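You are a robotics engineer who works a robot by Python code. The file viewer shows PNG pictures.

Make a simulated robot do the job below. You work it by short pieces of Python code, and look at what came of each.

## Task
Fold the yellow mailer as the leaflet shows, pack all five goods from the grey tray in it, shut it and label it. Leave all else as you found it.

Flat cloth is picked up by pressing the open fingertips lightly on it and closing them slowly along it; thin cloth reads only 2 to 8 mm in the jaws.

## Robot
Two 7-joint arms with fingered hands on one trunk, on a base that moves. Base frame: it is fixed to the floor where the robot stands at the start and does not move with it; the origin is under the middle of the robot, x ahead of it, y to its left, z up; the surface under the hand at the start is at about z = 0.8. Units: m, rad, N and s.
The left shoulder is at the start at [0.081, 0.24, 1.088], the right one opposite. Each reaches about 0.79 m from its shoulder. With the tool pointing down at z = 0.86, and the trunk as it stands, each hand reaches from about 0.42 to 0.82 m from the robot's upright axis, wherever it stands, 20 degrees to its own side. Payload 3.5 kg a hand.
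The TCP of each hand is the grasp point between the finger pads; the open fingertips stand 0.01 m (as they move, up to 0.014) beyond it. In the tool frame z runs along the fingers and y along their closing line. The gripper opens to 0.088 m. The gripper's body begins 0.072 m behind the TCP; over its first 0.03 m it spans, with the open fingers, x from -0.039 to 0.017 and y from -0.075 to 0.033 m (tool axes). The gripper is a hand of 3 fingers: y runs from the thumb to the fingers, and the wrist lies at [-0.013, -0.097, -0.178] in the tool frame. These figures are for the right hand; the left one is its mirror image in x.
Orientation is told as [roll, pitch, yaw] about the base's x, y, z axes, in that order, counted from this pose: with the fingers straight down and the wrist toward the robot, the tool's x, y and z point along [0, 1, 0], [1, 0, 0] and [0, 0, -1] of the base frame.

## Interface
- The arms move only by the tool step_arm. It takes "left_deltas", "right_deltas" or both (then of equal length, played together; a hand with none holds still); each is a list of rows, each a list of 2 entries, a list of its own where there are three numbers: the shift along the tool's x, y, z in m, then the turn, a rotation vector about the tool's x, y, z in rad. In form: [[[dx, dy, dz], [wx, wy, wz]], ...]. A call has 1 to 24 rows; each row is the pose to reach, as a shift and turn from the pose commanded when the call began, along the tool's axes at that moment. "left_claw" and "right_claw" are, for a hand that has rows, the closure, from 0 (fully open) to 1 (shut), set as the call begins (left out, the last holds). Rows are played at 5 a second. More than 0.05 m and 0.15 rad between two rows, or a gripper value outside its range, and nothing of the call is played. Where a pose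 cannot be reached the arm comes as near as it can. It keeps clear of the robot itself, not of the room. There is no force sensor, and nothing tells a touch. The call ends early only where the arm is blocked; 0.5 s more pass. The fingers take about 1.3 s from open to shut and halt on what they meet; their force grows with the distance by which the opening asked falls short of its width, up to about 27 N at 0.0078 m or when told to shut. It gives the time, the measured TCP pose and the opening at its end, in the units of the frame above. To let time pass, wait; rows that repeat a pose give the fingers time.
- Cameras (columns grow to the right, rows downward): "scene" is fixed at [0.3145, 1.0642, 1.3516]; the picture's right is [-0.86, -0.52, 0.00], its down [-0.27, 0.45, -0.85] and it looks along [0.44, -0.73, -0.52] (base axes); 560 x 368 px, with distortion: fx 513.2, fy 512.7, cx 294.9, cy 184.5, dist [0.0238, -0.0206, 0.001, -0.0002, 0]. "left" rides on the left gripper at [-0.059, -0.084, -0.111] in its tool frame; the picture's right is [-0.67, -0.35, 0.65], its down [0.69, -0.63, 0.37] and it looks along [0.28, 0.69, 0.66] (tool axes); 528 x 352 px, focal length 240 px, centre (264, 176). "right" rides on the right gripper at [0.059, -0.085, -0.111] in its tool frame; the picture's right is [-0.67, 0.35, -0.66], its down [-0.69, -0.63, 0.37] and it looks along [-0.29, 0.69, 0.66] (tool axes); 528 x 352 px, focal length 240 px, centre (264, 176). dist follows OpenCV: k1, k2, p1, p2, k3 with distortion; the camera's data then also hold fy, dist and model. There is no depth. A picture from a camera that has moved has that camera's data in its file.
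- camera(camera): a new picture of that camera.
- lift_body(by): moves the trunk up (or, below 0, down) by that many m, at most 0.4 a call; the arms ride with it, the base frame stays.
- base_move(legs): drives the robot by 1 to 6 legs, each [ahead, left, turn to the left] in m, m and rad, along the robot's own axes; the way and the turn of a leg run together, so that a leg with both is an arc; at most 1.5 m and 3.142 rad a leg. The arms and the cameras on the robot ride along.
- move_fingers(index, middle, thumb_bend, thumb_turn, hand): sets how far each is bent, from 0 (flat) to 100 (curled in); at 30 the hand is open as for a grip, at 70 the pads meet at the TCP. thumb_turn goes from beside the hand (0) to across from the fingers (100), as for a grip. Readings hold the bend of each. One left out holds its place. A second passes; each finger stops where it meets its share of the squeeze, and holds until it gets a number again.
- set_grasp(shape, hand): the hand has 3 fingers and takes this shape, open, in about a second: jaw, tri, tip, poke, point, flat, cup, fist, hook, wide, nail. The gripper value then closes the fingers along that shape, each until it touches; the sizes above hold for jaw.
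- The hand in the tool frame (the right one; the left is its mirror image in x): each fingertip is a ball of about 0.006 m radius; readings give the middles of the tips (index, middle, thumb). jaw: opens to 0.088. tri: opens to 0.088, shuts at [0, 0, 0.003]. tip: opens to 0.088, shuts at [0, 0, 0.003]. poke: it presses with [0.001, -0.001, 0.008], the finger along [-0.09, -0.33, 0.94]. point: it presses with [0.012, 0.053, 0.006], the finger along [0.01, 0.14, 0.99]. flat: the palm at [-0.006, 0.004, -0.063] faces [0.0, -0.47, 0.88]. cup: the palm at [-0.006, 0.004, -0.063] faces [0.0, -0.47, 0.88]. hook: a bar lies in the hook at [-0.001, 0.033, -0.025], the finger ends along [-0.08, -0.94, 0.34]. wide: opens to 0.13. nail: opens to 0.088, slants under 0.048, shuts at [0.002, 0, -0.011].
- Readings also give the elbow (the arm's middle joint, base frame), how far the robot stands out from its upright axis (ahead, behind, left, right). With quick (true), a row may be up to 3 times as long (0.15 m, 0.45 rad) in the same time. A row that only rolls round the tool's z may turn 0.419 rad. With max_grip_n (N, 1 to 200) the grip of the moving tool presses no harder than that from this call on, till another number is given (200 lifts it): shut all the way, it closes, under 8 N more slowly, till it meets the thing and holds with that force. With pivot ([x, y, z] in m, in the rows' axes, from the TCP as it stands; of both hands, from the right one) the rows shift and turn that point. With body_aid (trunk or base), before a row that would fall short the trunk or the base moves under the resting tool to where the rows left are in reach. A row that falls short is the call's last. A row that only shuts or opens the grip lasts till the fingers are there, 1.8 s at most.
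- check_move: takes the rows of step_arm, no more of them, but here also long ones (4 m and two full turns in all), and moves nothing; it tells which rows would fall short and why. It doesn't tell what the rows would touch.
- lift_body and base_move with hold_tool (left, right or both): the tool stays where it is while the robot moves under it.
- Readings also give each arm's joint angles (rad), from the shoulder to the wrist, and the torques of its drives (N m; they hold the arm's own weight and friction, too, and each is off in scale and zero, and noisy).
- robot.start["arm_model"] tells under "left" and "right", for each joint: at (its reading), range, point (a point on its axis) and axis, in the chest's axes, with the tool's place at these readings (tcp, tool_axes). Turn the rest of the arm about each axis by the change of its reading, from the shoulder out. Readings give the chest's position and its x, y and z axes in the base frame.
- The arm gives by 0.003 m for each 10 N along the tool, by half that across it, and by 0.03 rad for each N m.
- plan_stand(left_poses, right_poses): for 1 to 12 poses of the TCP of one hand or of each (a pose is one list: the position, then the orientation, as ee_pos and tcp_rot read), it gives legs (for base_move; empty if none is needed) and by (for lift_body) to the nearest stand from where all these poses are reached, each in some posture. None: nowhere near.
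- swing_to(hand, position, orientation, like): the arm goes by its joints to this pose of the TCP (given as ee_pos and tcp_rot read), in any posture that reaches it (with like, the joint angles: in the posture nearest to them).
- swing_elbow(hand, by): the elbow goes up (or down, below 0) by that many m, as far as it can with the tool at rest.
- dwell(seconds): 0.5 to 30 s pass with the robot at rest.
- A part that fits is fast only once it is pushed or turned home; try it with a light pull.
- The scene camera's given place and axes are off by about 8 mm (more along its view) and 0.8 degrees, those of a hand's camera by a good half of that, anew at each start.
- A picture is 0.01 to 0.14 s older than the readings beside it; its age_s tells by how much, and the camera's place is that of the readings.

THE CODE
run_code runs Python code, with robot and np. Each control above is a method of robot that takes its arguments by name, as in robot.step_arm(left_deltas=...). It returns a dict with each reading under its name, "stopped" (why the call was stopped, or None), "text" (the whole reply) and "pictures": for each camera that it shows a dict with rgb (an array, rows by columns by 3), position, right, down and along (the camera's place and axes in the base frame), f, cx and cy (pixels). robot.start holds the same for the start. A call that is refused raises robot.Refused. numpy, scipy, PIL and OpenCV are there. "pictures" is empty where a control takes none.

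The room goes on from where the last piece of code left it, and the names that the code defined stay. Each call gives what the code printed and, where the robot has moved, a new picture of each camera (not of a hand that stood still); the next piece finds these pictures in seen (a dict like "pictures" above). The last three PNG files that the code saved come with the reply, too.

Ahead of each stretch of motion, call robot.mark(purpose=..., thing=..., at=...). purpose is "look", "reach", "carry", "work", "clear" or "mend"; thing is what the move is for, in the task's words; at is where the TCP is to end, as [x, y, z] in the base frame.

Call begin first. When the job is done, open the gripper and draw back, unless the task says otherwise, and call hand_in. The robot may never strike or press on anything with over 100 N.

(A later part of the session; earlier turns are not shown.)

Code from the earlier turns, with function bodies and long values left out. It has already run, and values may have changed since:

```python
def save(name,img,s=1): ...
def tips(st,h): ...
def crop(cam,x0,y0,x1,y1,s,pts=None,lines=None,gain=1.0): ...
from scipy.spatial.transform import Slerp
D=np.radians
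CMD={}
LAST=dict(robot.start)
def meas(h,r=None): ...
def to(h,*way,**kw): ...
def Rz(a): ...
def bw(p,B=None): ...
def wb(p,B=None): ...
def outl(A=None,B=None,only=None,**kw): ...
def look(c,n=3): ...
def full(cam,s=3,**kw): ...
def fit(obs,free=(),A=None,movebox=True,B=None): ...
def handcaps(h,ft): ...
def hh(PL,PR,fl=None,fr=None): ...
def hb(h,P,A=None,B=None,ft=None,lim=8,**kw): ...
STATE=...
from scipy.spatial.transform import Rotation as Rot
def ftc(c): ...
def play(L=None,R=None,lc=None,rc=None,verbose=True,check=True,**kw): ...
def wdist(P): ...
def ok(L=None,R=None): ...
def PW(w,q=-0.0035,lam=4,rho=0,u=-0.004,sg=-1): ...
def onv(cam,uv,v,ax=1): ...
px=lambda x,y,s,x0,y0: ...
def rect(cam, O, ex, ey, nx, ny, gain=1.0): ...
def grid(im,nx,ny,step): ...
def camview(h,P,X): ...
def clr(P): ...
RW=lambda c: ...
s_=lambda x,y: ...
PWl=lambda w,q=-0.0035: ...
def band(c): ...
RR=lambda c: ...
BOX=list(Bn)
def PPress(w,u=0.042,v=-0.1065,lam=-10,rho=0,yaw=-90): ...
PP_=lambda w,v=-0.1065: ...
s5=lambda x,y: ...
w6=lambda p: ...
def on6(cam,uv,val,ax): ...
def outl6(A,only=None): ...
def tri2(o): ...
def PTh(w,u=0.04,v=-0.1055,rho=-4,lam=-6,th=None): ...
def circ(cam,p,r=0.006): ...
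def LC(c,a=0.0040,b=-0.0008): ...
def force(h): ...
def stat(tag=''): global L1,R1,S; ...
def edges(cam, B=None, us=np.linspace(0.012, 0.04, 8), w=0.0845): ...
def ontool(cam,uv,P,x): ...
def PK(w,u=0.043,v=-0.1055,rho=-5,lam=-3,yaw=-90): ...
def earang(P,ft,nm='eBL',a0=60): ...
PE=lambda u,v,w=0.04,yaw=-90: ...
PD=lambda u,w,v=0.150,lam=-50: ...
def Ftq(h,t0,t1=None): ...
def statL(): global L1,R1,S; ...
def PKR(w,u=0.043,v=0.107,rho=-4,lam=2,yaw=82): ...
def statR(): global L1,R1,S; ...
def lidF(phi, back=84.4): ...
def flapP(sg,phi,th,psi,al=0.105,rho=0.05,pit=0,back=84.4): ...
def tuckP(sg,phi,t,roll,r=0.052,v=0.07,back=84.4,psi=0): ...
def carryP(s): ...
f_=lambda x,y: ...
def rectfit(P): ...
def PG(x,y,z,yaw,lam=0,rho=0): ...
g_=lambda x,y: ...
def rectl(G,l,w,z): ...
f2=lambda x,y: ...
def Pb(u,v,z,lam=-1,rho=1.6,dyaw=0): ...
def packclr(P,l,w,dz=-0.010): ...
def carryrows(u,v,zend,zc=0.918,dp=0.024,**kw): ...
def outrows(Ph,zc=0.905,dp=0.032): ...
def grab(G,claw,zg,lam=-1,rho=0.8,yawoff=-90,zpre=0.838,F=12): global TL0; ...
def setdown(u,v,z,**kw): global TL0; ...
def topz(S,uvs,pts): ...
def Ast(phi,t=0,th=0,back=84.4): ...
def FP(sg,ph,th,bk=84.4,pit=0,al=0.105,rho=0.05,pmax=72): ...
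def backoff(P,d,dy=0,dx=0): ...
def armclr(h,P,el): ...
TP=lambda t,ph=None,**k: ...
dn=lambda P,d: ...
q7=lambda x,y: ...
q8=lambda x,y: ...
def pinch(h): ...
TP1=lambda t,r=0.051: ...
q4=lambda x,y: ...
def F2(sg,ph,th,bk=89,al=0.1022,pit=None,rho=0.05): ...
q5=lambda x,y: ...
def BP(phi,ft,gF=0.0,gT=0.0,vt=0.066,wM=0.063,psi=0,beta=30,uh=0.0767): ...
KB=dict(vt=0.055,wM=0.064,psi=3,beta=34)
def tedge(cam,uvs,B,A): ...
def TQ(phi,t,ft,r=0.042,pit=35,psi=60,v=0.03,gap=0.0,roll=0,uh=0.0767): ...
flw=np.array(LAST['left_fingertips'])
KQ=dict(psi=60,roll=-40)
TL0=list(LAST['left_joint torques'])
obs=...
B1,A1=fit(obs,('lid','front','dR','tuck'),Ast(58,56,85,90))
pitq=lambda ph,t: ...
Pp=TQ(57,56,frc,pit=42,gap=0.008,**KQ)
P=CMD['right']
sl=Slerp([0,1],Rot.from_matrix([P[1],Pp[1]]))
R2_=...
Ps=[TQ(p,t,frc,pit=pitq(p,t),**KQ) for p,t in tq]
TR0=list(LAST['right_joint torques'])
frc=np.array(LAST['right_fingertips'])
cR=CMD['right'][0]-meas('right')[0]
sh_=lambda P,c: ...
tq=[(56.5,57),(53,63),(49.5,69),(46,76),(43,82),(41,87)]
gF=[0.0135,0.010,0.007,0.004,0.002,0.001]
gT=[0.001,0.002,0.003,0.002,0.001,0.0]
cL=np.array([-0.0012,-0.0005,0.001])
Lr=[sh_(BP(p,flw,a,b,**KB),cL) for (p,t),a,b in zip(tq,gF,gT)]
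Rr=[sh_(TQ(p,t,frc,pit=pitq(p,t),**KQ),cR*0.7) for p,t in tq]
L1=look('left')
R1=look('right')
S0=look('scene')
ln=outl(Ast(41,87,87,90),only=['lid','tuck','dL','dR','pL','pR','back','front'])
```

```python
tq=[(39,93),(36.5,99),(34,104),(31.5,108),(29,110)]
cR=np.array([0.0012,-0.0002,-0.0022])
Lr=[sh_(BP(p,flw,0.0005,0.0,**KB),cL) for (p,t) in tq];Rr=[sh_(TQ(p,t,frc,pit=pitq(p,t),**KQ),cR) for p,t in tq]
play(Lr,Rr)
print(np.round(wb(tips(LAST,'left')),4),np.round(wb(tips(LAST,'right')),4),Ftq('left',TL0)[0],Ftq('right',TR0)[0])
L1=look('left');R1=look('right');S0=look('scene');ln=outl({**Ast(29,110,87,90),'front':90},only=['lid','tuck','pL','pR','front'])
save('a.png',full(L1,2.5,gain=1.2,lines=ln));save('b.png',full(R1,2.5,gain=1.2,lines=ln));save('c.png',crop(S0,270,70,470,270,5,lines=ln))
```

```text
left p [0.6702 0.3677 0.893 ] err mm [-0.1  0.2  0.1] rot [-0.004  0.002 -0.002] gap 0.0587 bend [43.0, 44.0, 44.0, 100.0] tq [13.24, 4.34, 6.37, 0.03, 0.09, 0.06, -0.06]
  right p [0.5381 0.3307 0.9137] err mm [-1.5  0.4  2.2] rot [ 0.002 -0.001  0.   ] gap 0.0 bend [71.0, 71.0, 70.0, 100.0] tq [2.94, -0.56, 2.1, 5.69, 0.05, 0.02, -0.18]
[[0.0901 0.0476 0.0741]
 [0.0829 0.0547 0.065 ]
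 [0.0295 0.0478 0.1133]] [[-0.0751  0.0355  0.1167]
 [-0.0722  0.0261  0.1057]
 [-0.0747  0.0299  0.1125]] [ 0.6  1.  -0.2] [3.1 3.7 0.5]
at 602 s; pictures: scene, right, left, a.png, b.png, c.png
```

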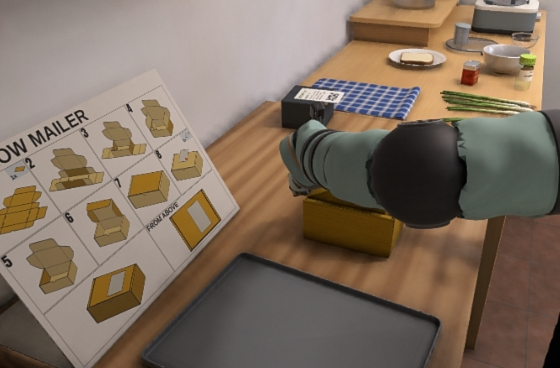

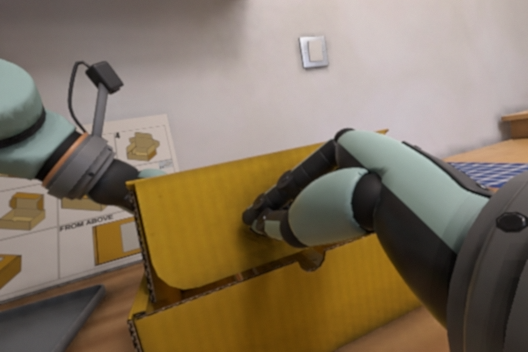

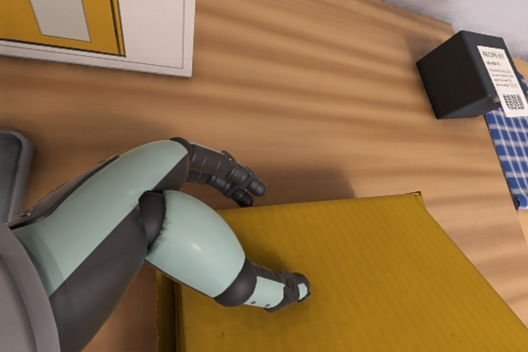

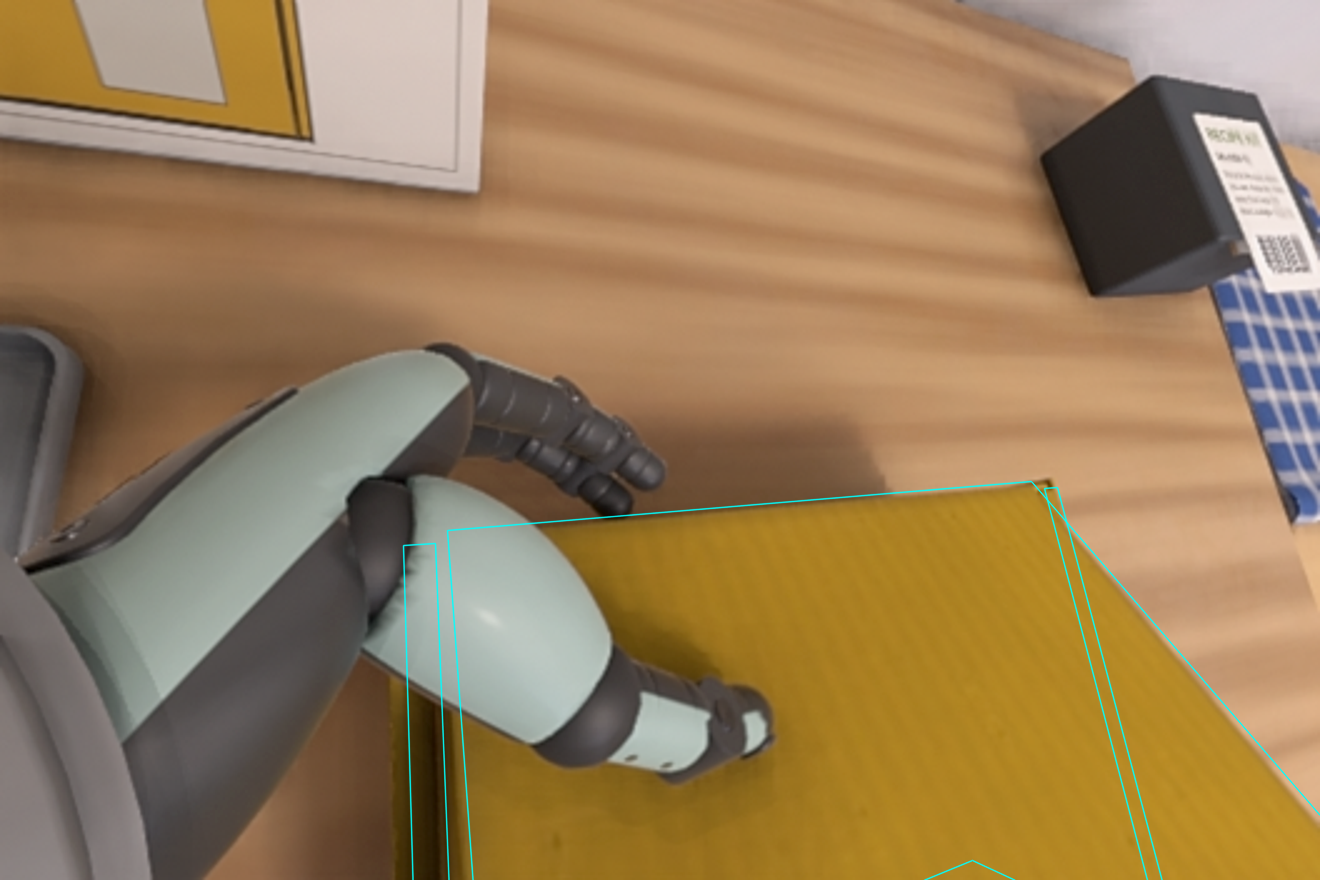

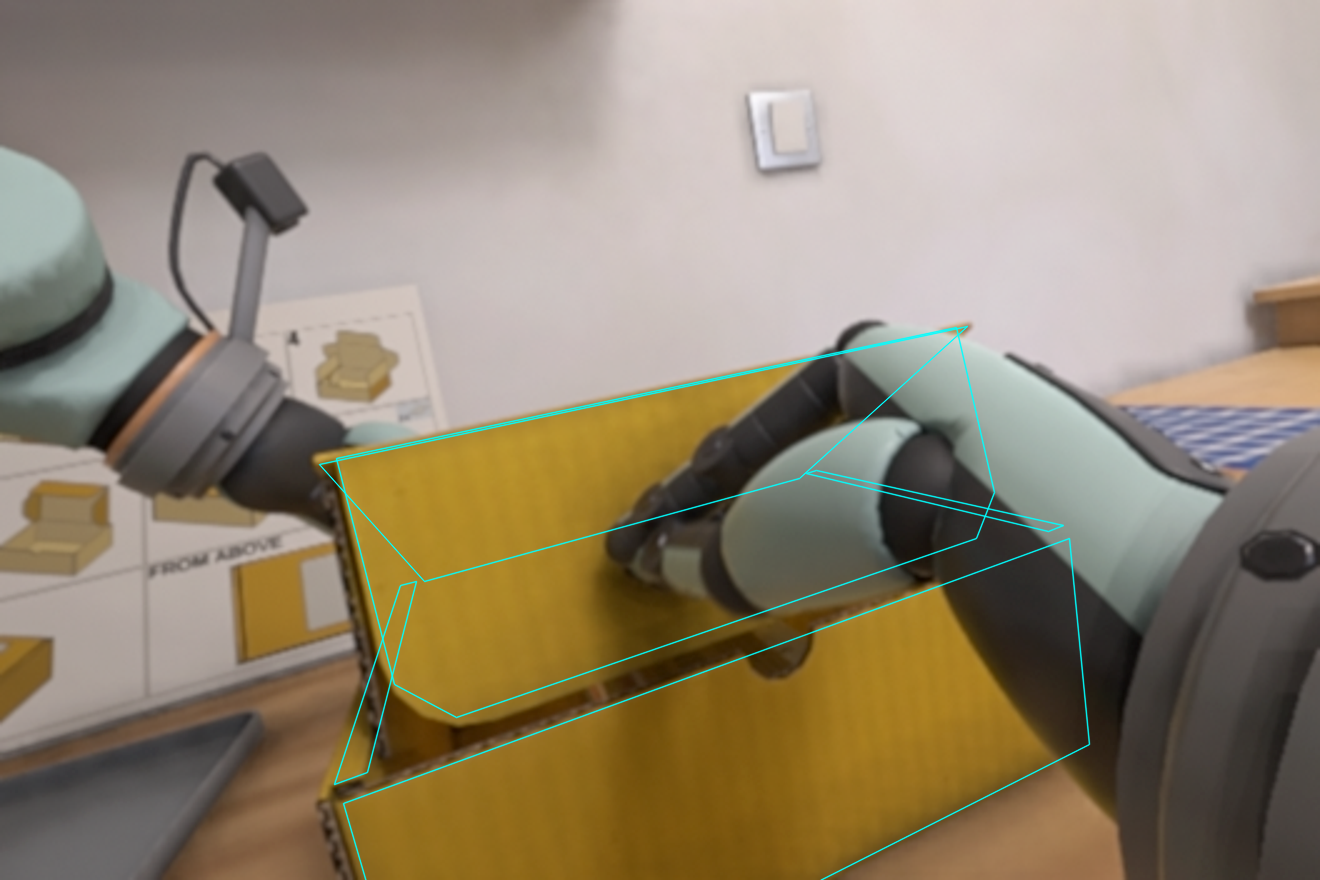

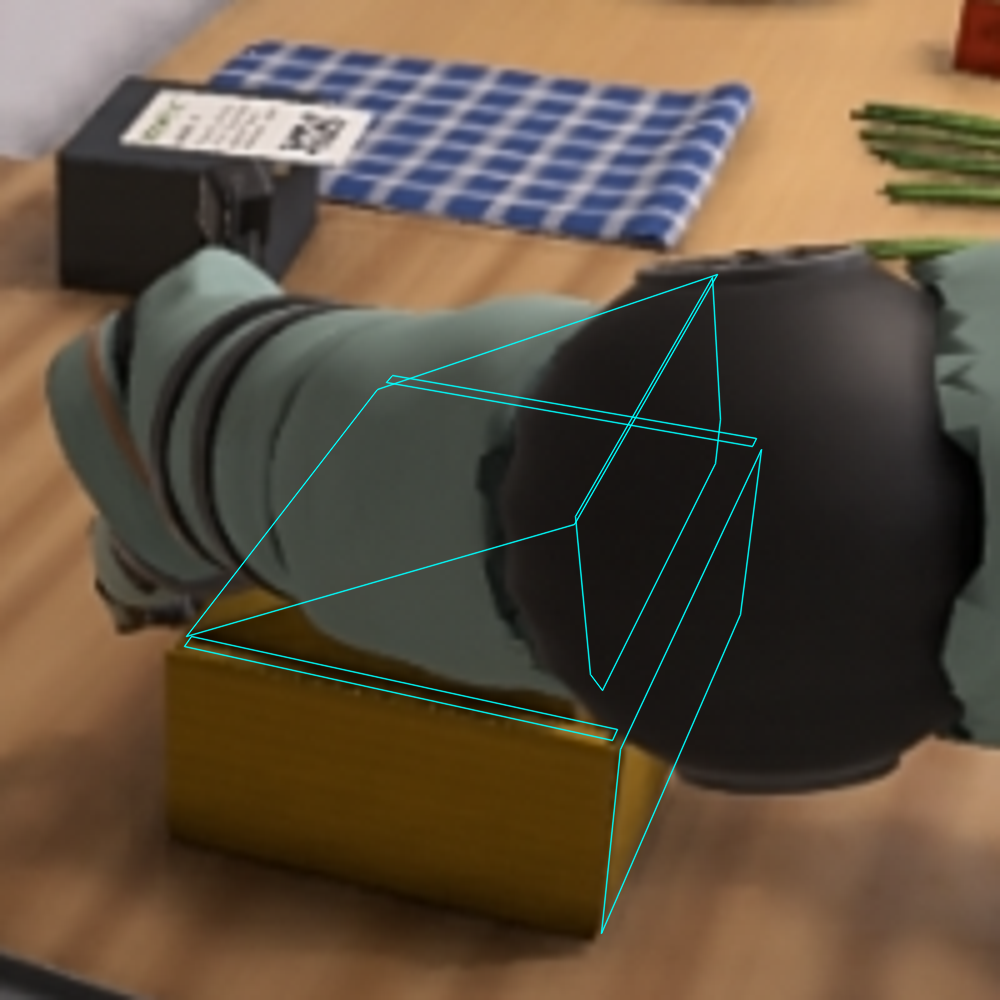

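```python
tq=[(27,110.5),(25,109.5),(23,107.5),(21.5,105.5)]
Lr=[sh_(BP(p,flw,0.0005,0.0,**KB),cL) for (p,t) in tq];Rr=[sh_(TQ(p,t,frc,pit=22,r=0.041,**KQ),cR) for p,t in tq]
play(Lr,Rr)
print(np.round(wb(tips(LAST,'left')),4),np.round(wb(tips(LAST,'right')),4),Ftq('left',TL0)[0],Ftq('right',TR0)[0])
L1=look('left');R1=look('right');S0=look('scene');ln=outl({**Ast(21.5,104,87,90),'front':90},only=['lid','tuck','pL','pR','front'])
save('a.png',full(R1,2.5,gain=1.3));save('b.png',full(R1,2.5,gain=1.2,lines=ln))
```

```text
left p [0.6683 0.3681 0.8912] err mm [0.7 1.1 0.9] rot [-0.007  0.003 -0.   ] gap 0.0571 bend [46.0, 45.0, 43.0, 99.0] tq [12.85, 3.64, 4.85, 0.26, -0.13, -0.2, -0.05]
  right p [0.5325 0.3299 0.895 ] err mm [-0.8  0.4  1.2] rot [ 0.002 -0.001  0.   ] gap 0.0 bend [71.0, 71.0, 70.0, 100.0] tq [3.73, -1.89, 1.76, 6.25, -0.17, 0.06, -0.13]
[[0.0873 0.0479 0.0771]
 [0.0827 0.0557 0.066 ]
 [0.0281 0.0466 0.108 ]] [[-0.0807  0.0354  0.098 ]
 [-0.078   0.0263  0.0863]
 [-0.0802  0.0296  0.0932]] [0.7 1.6 2.4] [ 3.3  2.2 -1.1]
at 607 s; pictures: scene, right, left, a.png, b.png
```

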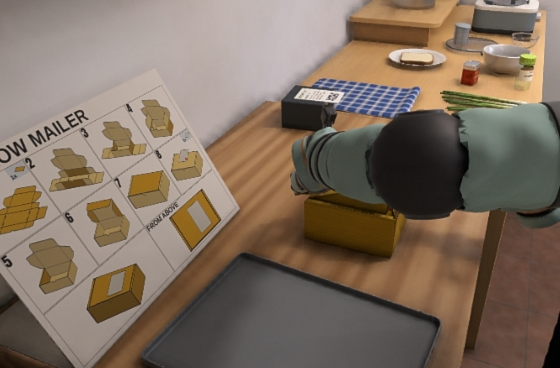

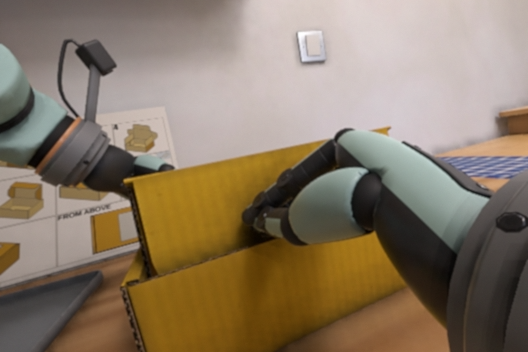

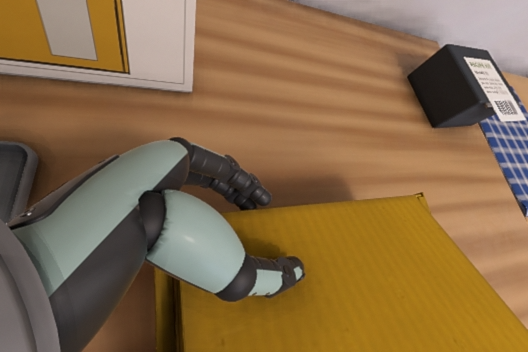

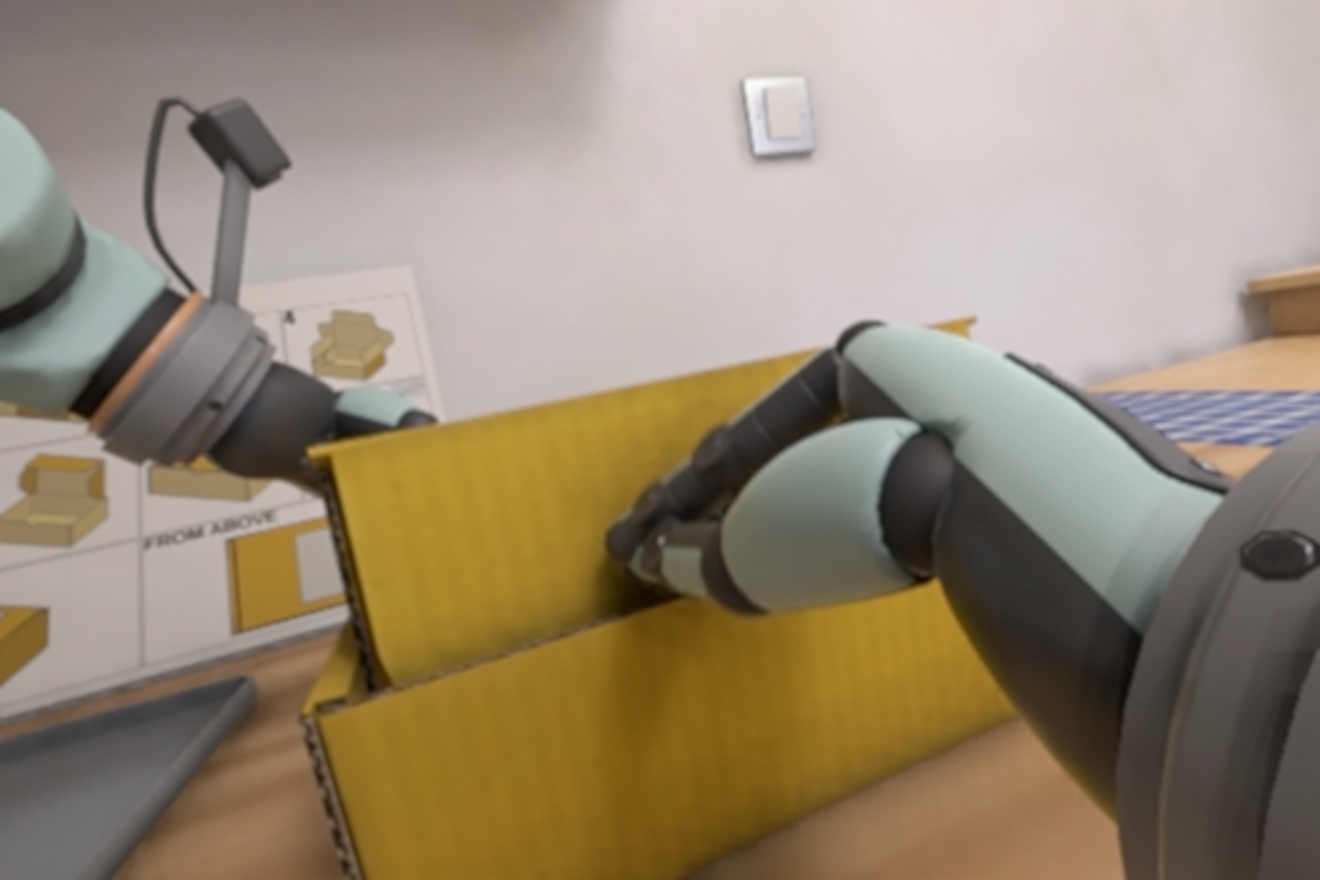

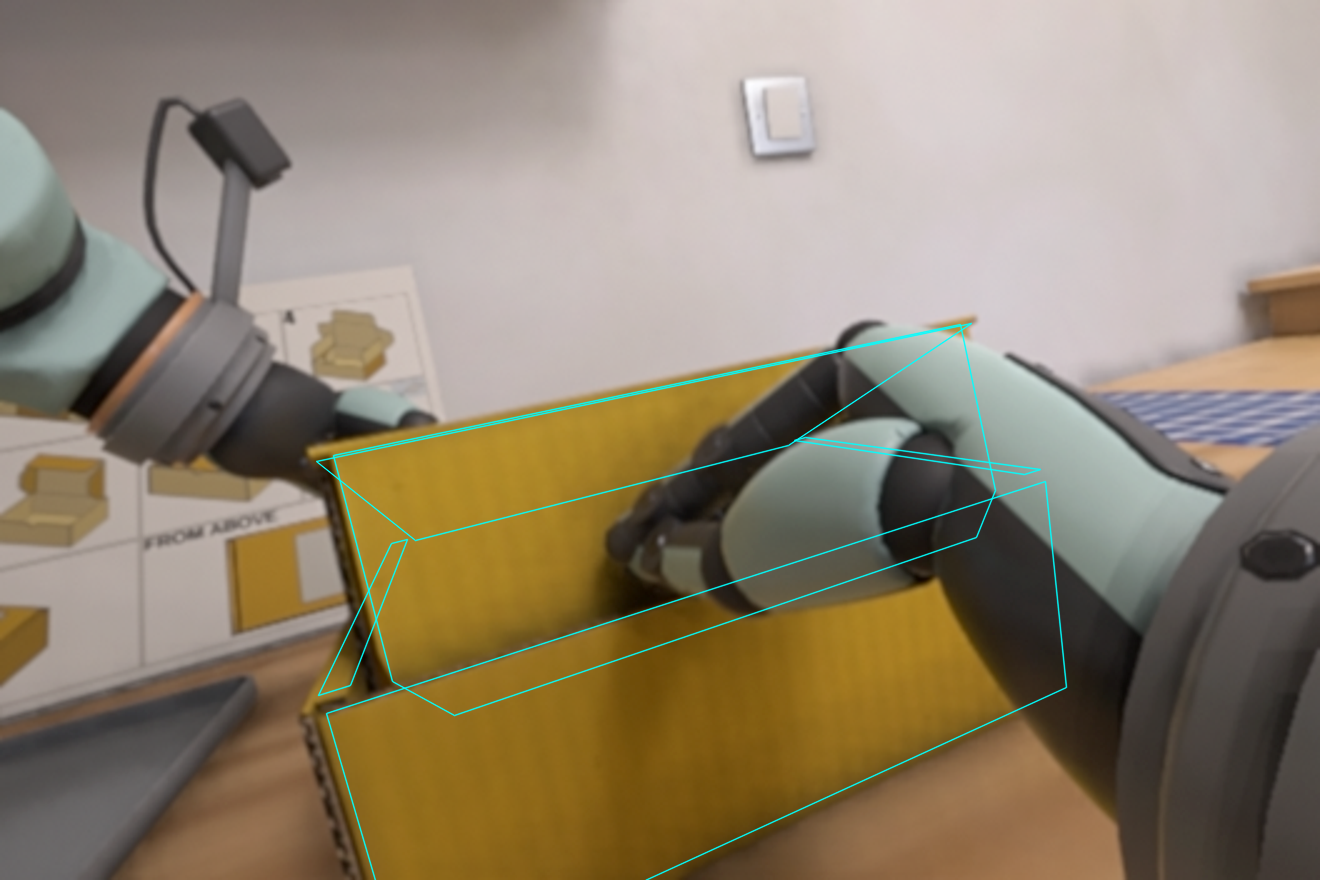

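```python
def LQ(phi,ft,s=0.128,pit=38,psi=60,v=0.01,gap=0.0,roll=-40):
    ft=np.array(ft);O,e,n=lidF(phi,90)
    z=np.array([np.sin(D(psi)),np.cos(D(psi)),0]);y=np.array([np.cos(D(psi)),-np.sin(D(psi)),0]);R=np.stack([np.cross(y,z),y,z],1)
    R=Rot.from_rotvec([0,D(pit),0]).as_matrix()@R@Rz(D(roll))
    pts,rad,nm=handcaps('right',ft);k=pts[:,2]>-0.02;q=pts[k]@R.T;c=ft[1]@R.T
    p=O+e*(s-c@e)-n*(0.0011+gap-(q@-n-rad[k]).min())+np.array([0,v-c[1],0])
    return (bw(p),Rz(BOX[2])@R)
P=CMD['right'];P1=LQ(21,frc,pit=42,gap=0.003);sl=Slerp([0,1],Rot.from_matrix([P[1],P1[1]]));print(wb(P[0]),wb(P1[0]))
Ra=to('right',(bw((-0.088,0.028,0.112)),sl(0.25).as_matrix()),(bw((-0.082,0.02,0.146)),sl(0.7).as_matrix()),(bw((-0.06,0.015,0.15)),sl(0.95).as_matrix()),P1,dp=0.02)
phs=[17,12,7,3,0.5,-1]
Rb=[LQ(p,frc,pit=42) for p in phs]
print(len(Ra),ok(R=Ra+Rb))
for a in Ra: print(np.round(wb(a[0]),3),hb('right',a,Ast(21,101,87,90),lim=8))
for p,a in zip(phs,Rb): print(p,hb('right',a,Ast(p,90+p*0.6,87,90),lim=6),hh(BP(max(p,10),flw,**KB),a)[0])
```

```text
[-0.0807  0.0303  0.0938] [-0.041   0.0166  0.1419]
6 OK
[-0.087  0.029  0.107] {'tuck:mid2': 7}
[-0.087  0.025  0.125] {}
[-0.084  0.021  0.143] {}
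[-0.072  0.017  0.149] {'lid:mid2': 7, 'lid:mid3': 5, 'tuck:mid2': 6, 'tuck:mid3': 5}
[-0.054  0.015  0.149] {'lid:mid3': 4, 'tuck:mid3': 4}
[-0.041  0.017  0.142] {'lid:mid2': 7, 'lid:mid3': 2, 'lid:th2': 6, 'lid:th3': 7, 'tuck:th2': 5, 'tuck:th3': 7}
17 {'lid:mid2': 4, 'lid:mid3': -1, 'lid:th2': 5, 'lid:th3': 6, 'tuck:th2': 4, 'tuck:th3': 5} 66
12 {'lid:mid2': 4, 'lid:mid3': -1, 'lid:th3': 6, 'tuck:th2': 6} 64
7 {'lid:mid2': 4, 'lid:mid3': -1} 64
3 {'lid:mid2': 4, 'lid:mid3': -1} 65
0.5 {'lid:mid2': 4, 'lid:mid3': -1} 65
-1 {'lid:mid2': 4, 'lid:mid3': -1} 65
at 609 s; pictures: scene
```

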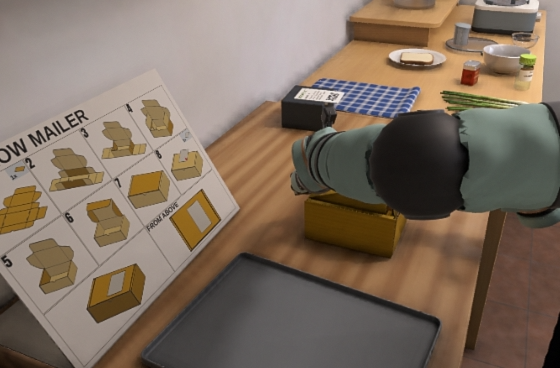

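```python
robot.mark(purpose='work',thing='mailer: press the lid shut',at=list(Rb[-1][0]))
Lr=[sh_(BP(p,flw,0.0005,0.0,**KB),cL) for p in (20,18.5,17.5)]
play(Lr,[sh_(a,np.array([0,0,0.001])) for a in Ra],verbose=False);TR0=list(LAST['right_joint torques']);cR=CMD['right'][0]-meas('right')[0]
R1=look('right');save('a.png',full(R1,2.5,gain=1.3,lines=outl({**Ast(19,101,87,90),'front':90},only=['lid','front'])))
play(R=[sh_(a,cR) for a in Rb[:4]])
print(np.round(wb(tips(LAST,'right')),4),Ftq('left',TL0)[0],Ftq('right',TR0)[0])
L1=look('left');R1=look('right');S0=look('scene');ln=outl({**Ast(3,90,87,90),'front':90},only=['lid','pL','pR','front'])
save('b.png',full(R1,2.5,gain=1.2,lines=ln));save('c.png',full(L1,2.5,gain=1.2,lines=ln))
```

```text
right p [0.5636 0.3172 0.9042] err mm [-0.2  0.8  3.4] rot [ 0.001 -0.     0.002] gap 0.0 bend [71.0, 70.0, 70.0, 100.0] tq [3.07, -0.59, 0.84, 5.53, 0.15, 0.09, -0.16]
[[-0.0494  0.0182  0.1072]
 [-0.0497  0.0082  0.0946]
 [-0.0504  0.011   0.1007]] [-1.   0.5 -0.9] [2.4 0.8 2.1]
at 616 s; pictures: scene, right, left, a.png, b.png, c.png
```

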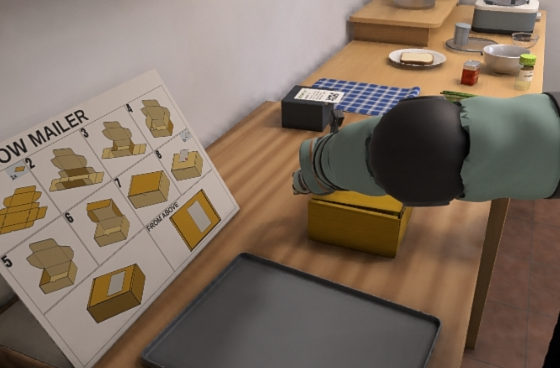

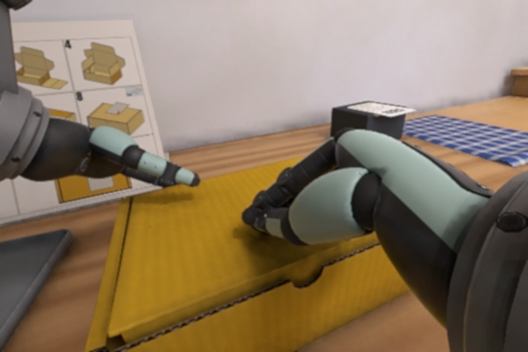

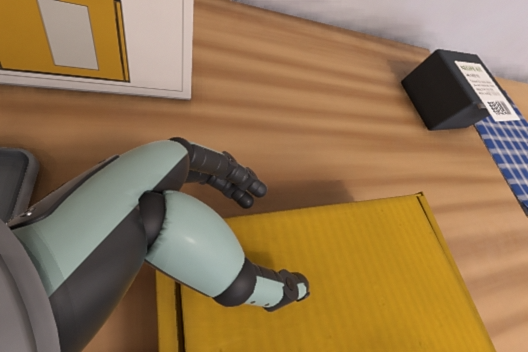

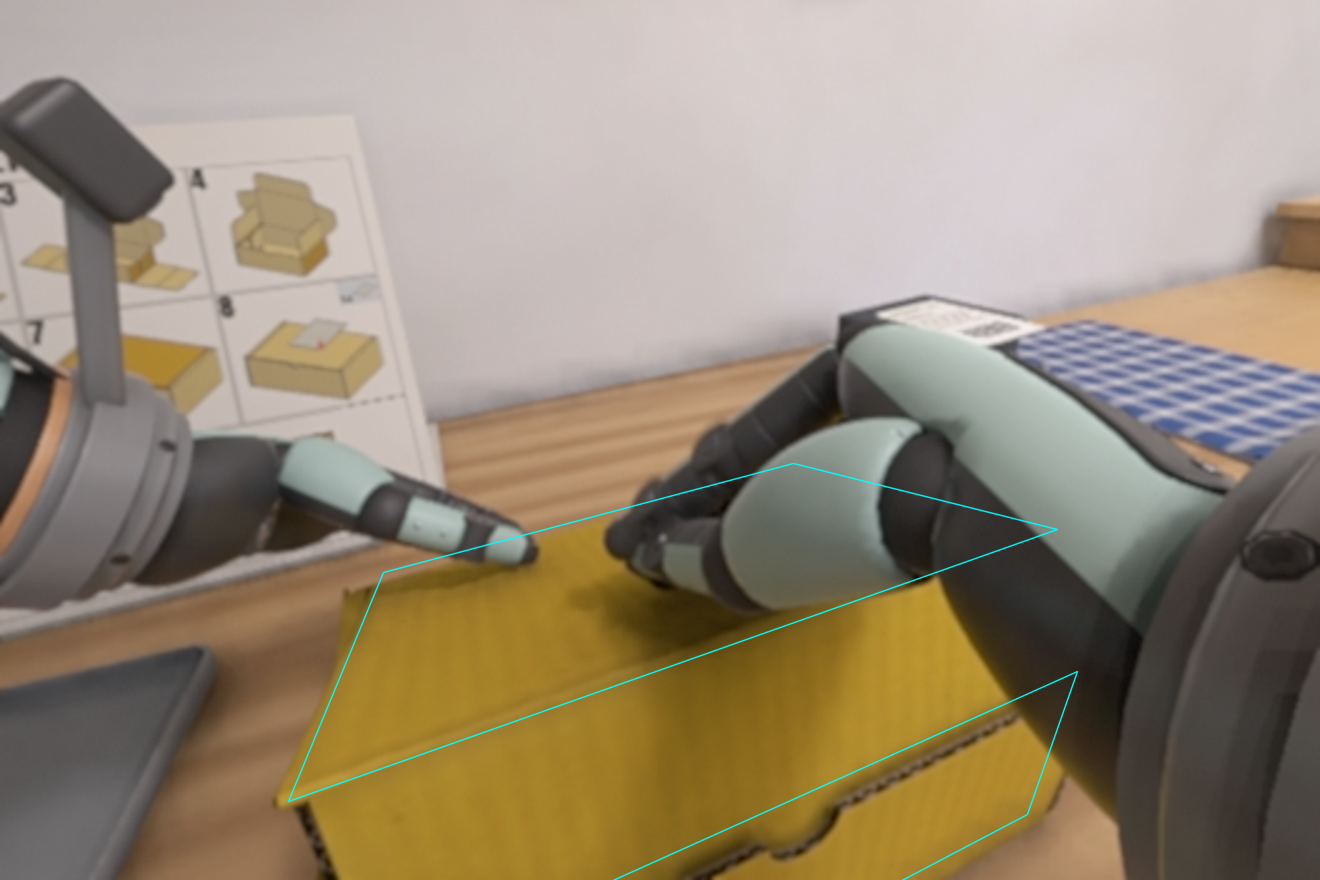

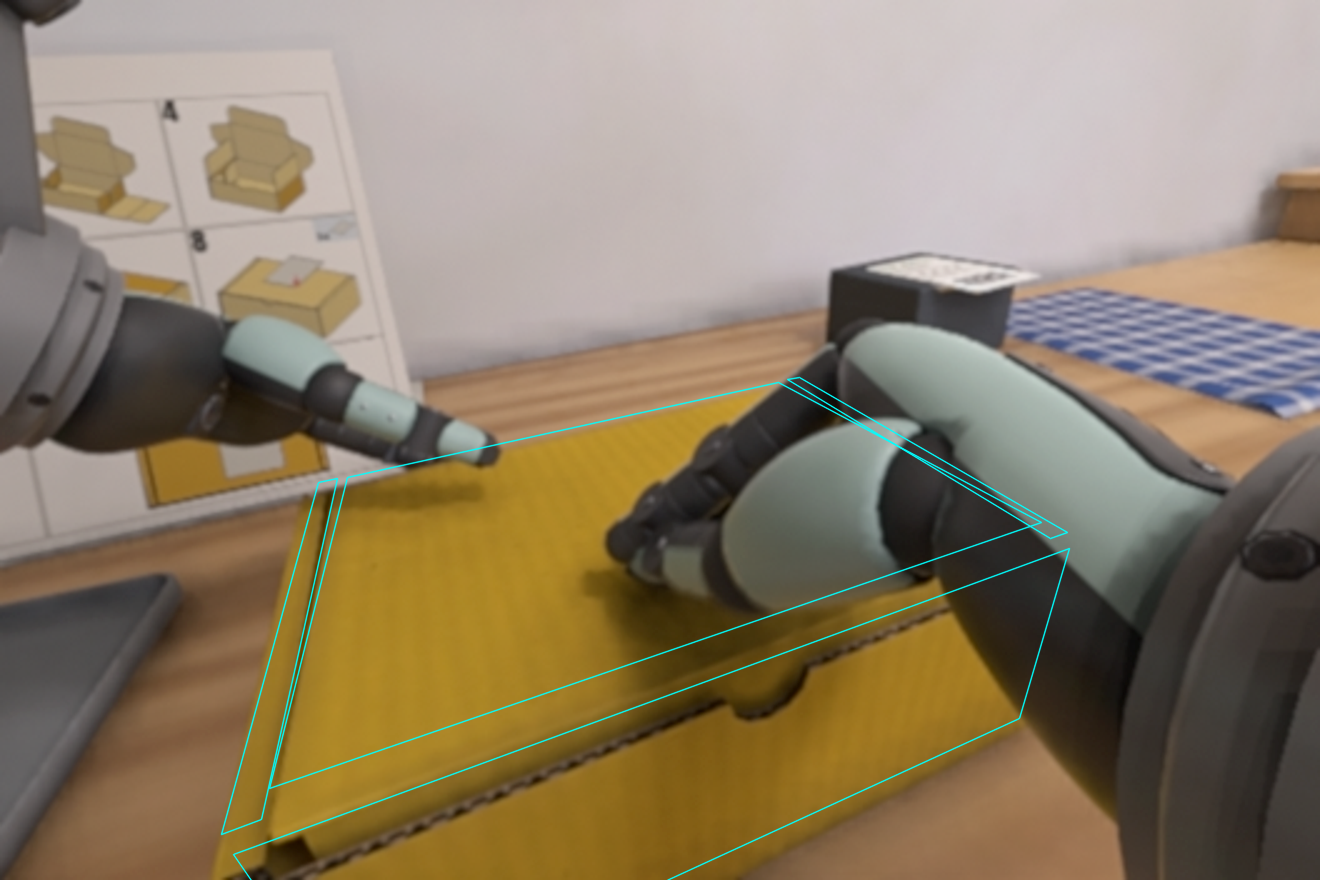

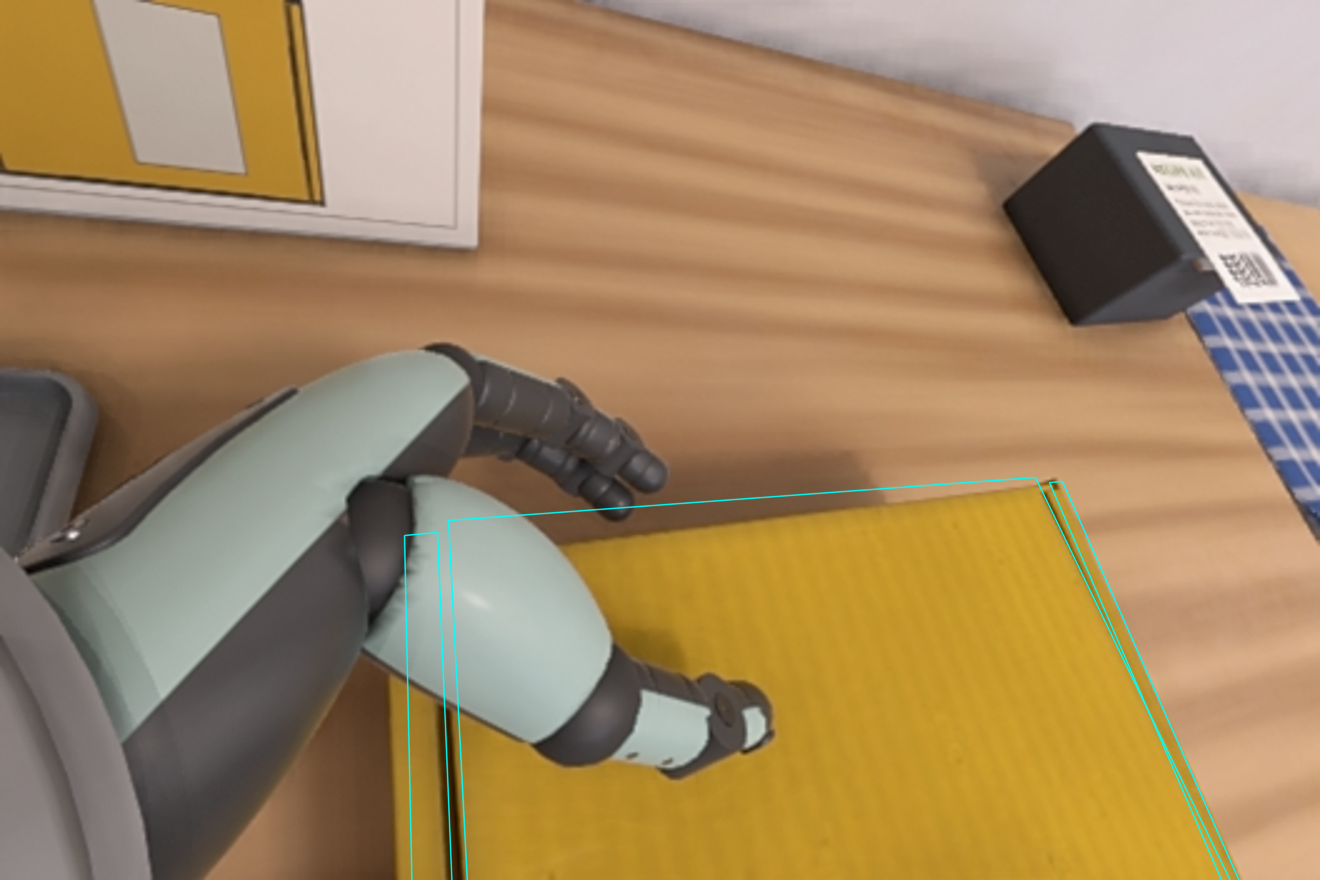

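```python
P=CMD['right']
play(R=[dn(P,d) for d in (0.005,0.009,0.012)])
print(np.round(wb(tips(LAST,'right')),4),Ftq('right',TR0)[0])
L1=look('left');R1=look('right');S0=look('scene')
save('b.png',full(R1,2.5,gain=1.2));save('c.png',full(L1,2.5,gain=1.2));save('a.png',crop(S0,290,170,420,265,8,gain=1.3))
```

```text
right p [0.5624 0.3165 0.8921] err mm [-1.4  0.1  3.3] rot [ 0.003 -0.     0.001] gap 0.0 bend [71.0, 70.0, 70.0, 100.0] tq [1.83, -0.1, 0.47, 3.95, 0.52, -0.02, -0.22]
[[-0.0507  0.0176  0.0951]
 [-0.0511  0.0086  0.0836]
 [-0.0536  0.0133  0.0885]] [0.7 0.4 5.7]
at 620 s; pictures: scene, right, b.png, c.png, a.png
```

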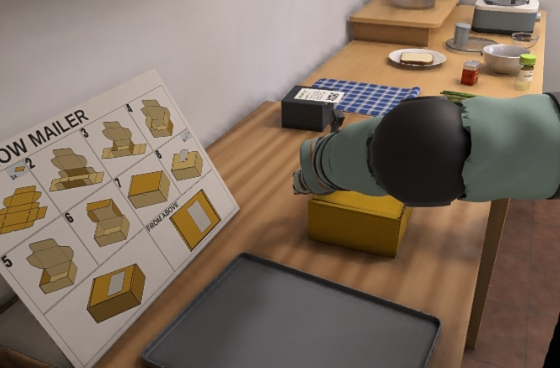

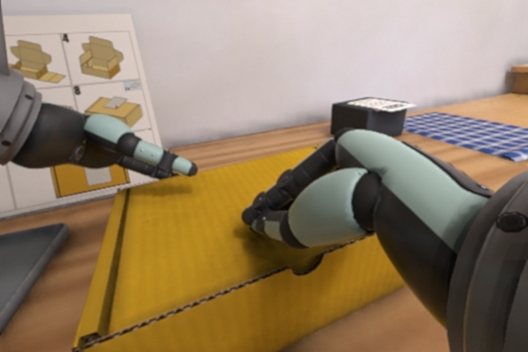

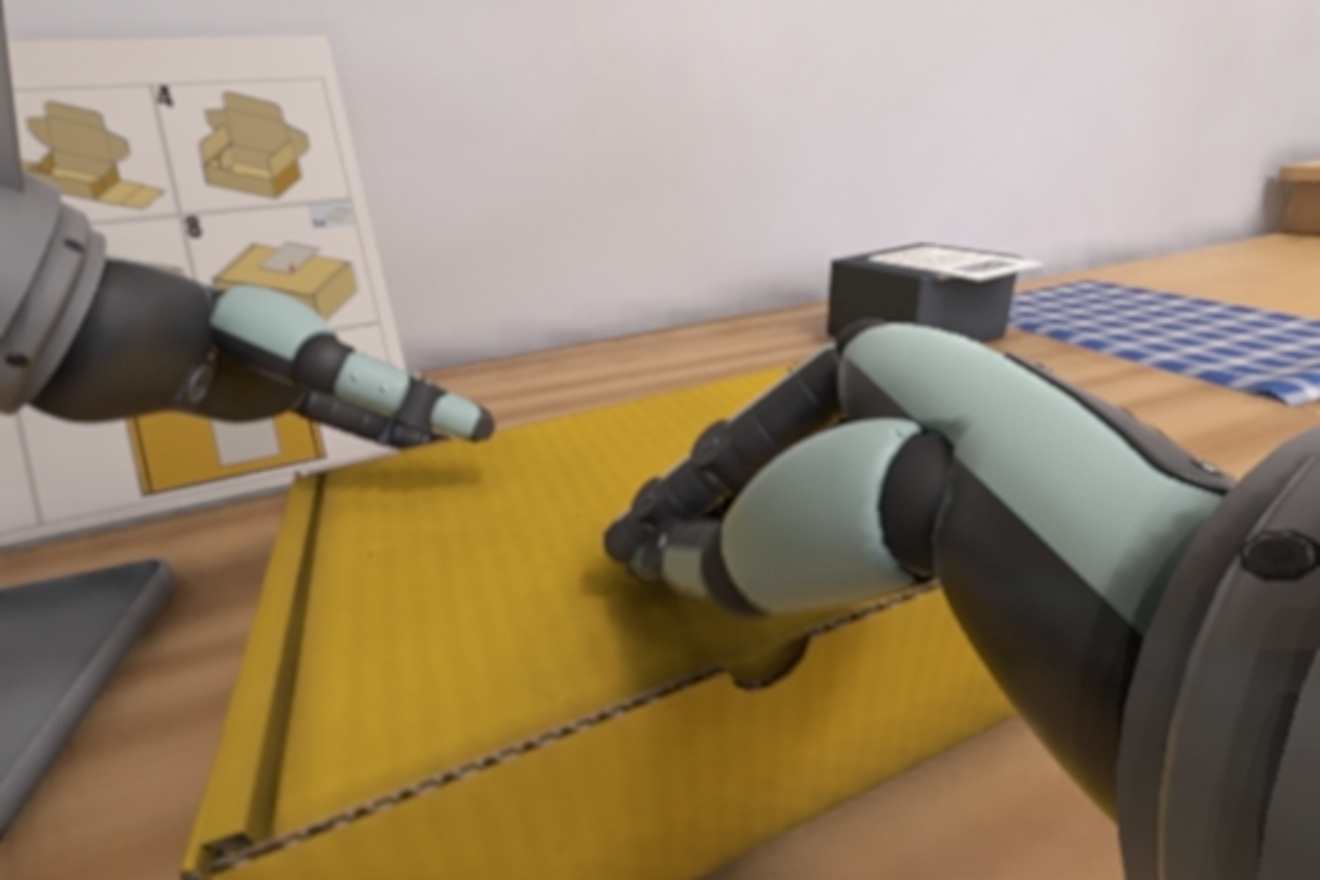

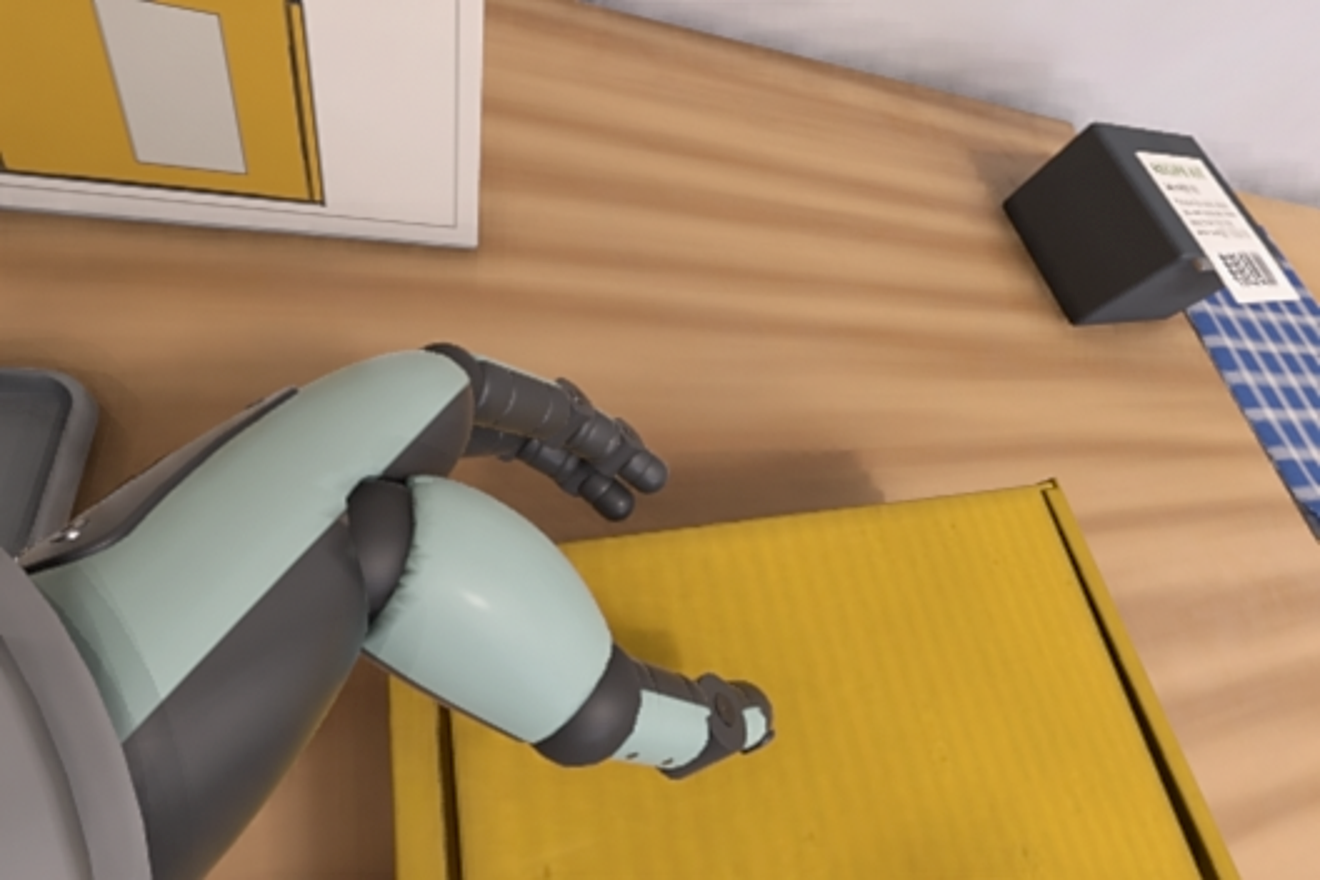

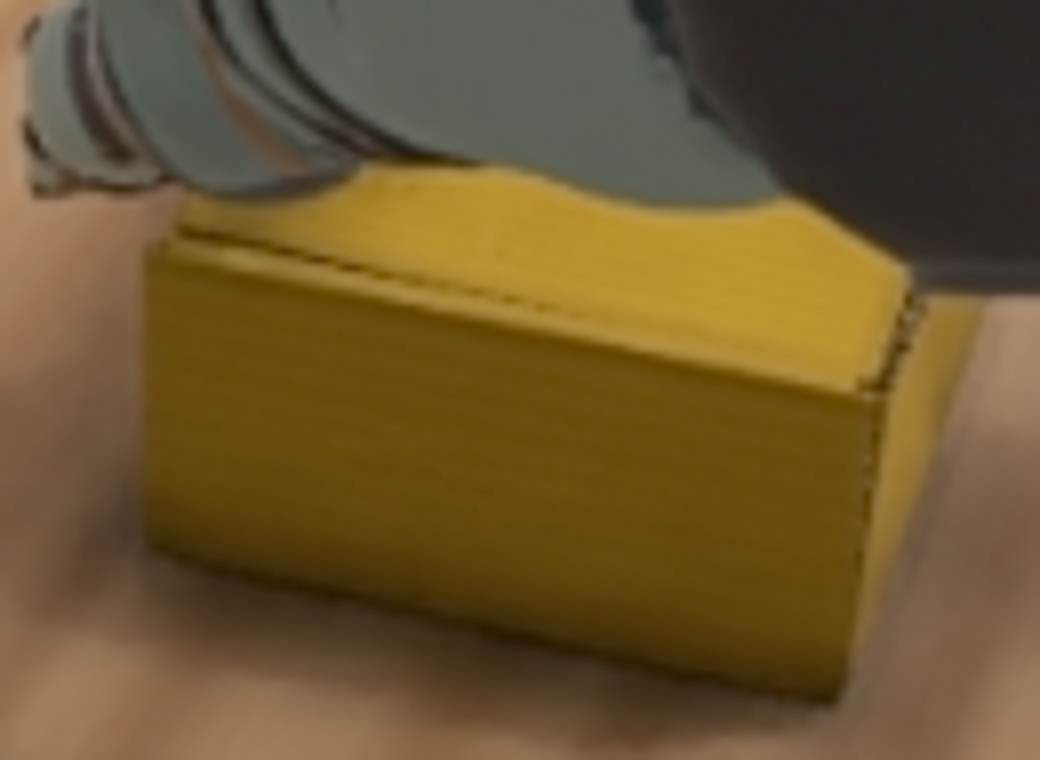

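```python
robot.mark(purpose='clear',thing='mailer lid',at=list(CMD['right'][0]+[0,-0.015,0.04]))
P=CMD['right']
play(R=[(P[0]+d,P[1]) for d in ([0,0,0.006],[0,0,0.016],[0,-0.004,0.029],[0,-0.015,0.04])])
L1=look('left');R1=look('right');S0=look('scene')
save('b.png',full(R1,2.5,gain=1.2));save('c.png',full(L1,2.5,gain=1.2));save('a.png',crop(S0,290,170,420,265,8,gain=1.3))
```

```text
right p [0.5647 0.3015 0.9303] err mm [0.9 0.1 1.5] rot [0.003 0.001 0.002] gap 0.0 bend [71.0, 70.0, 70.0, 100.0] tq [3.83, -0.66, 1.31, 6.2, -0.23, 0.22, -0.09]
at 624 s; pictures: scene, right, b.png, c.png, a.png
```

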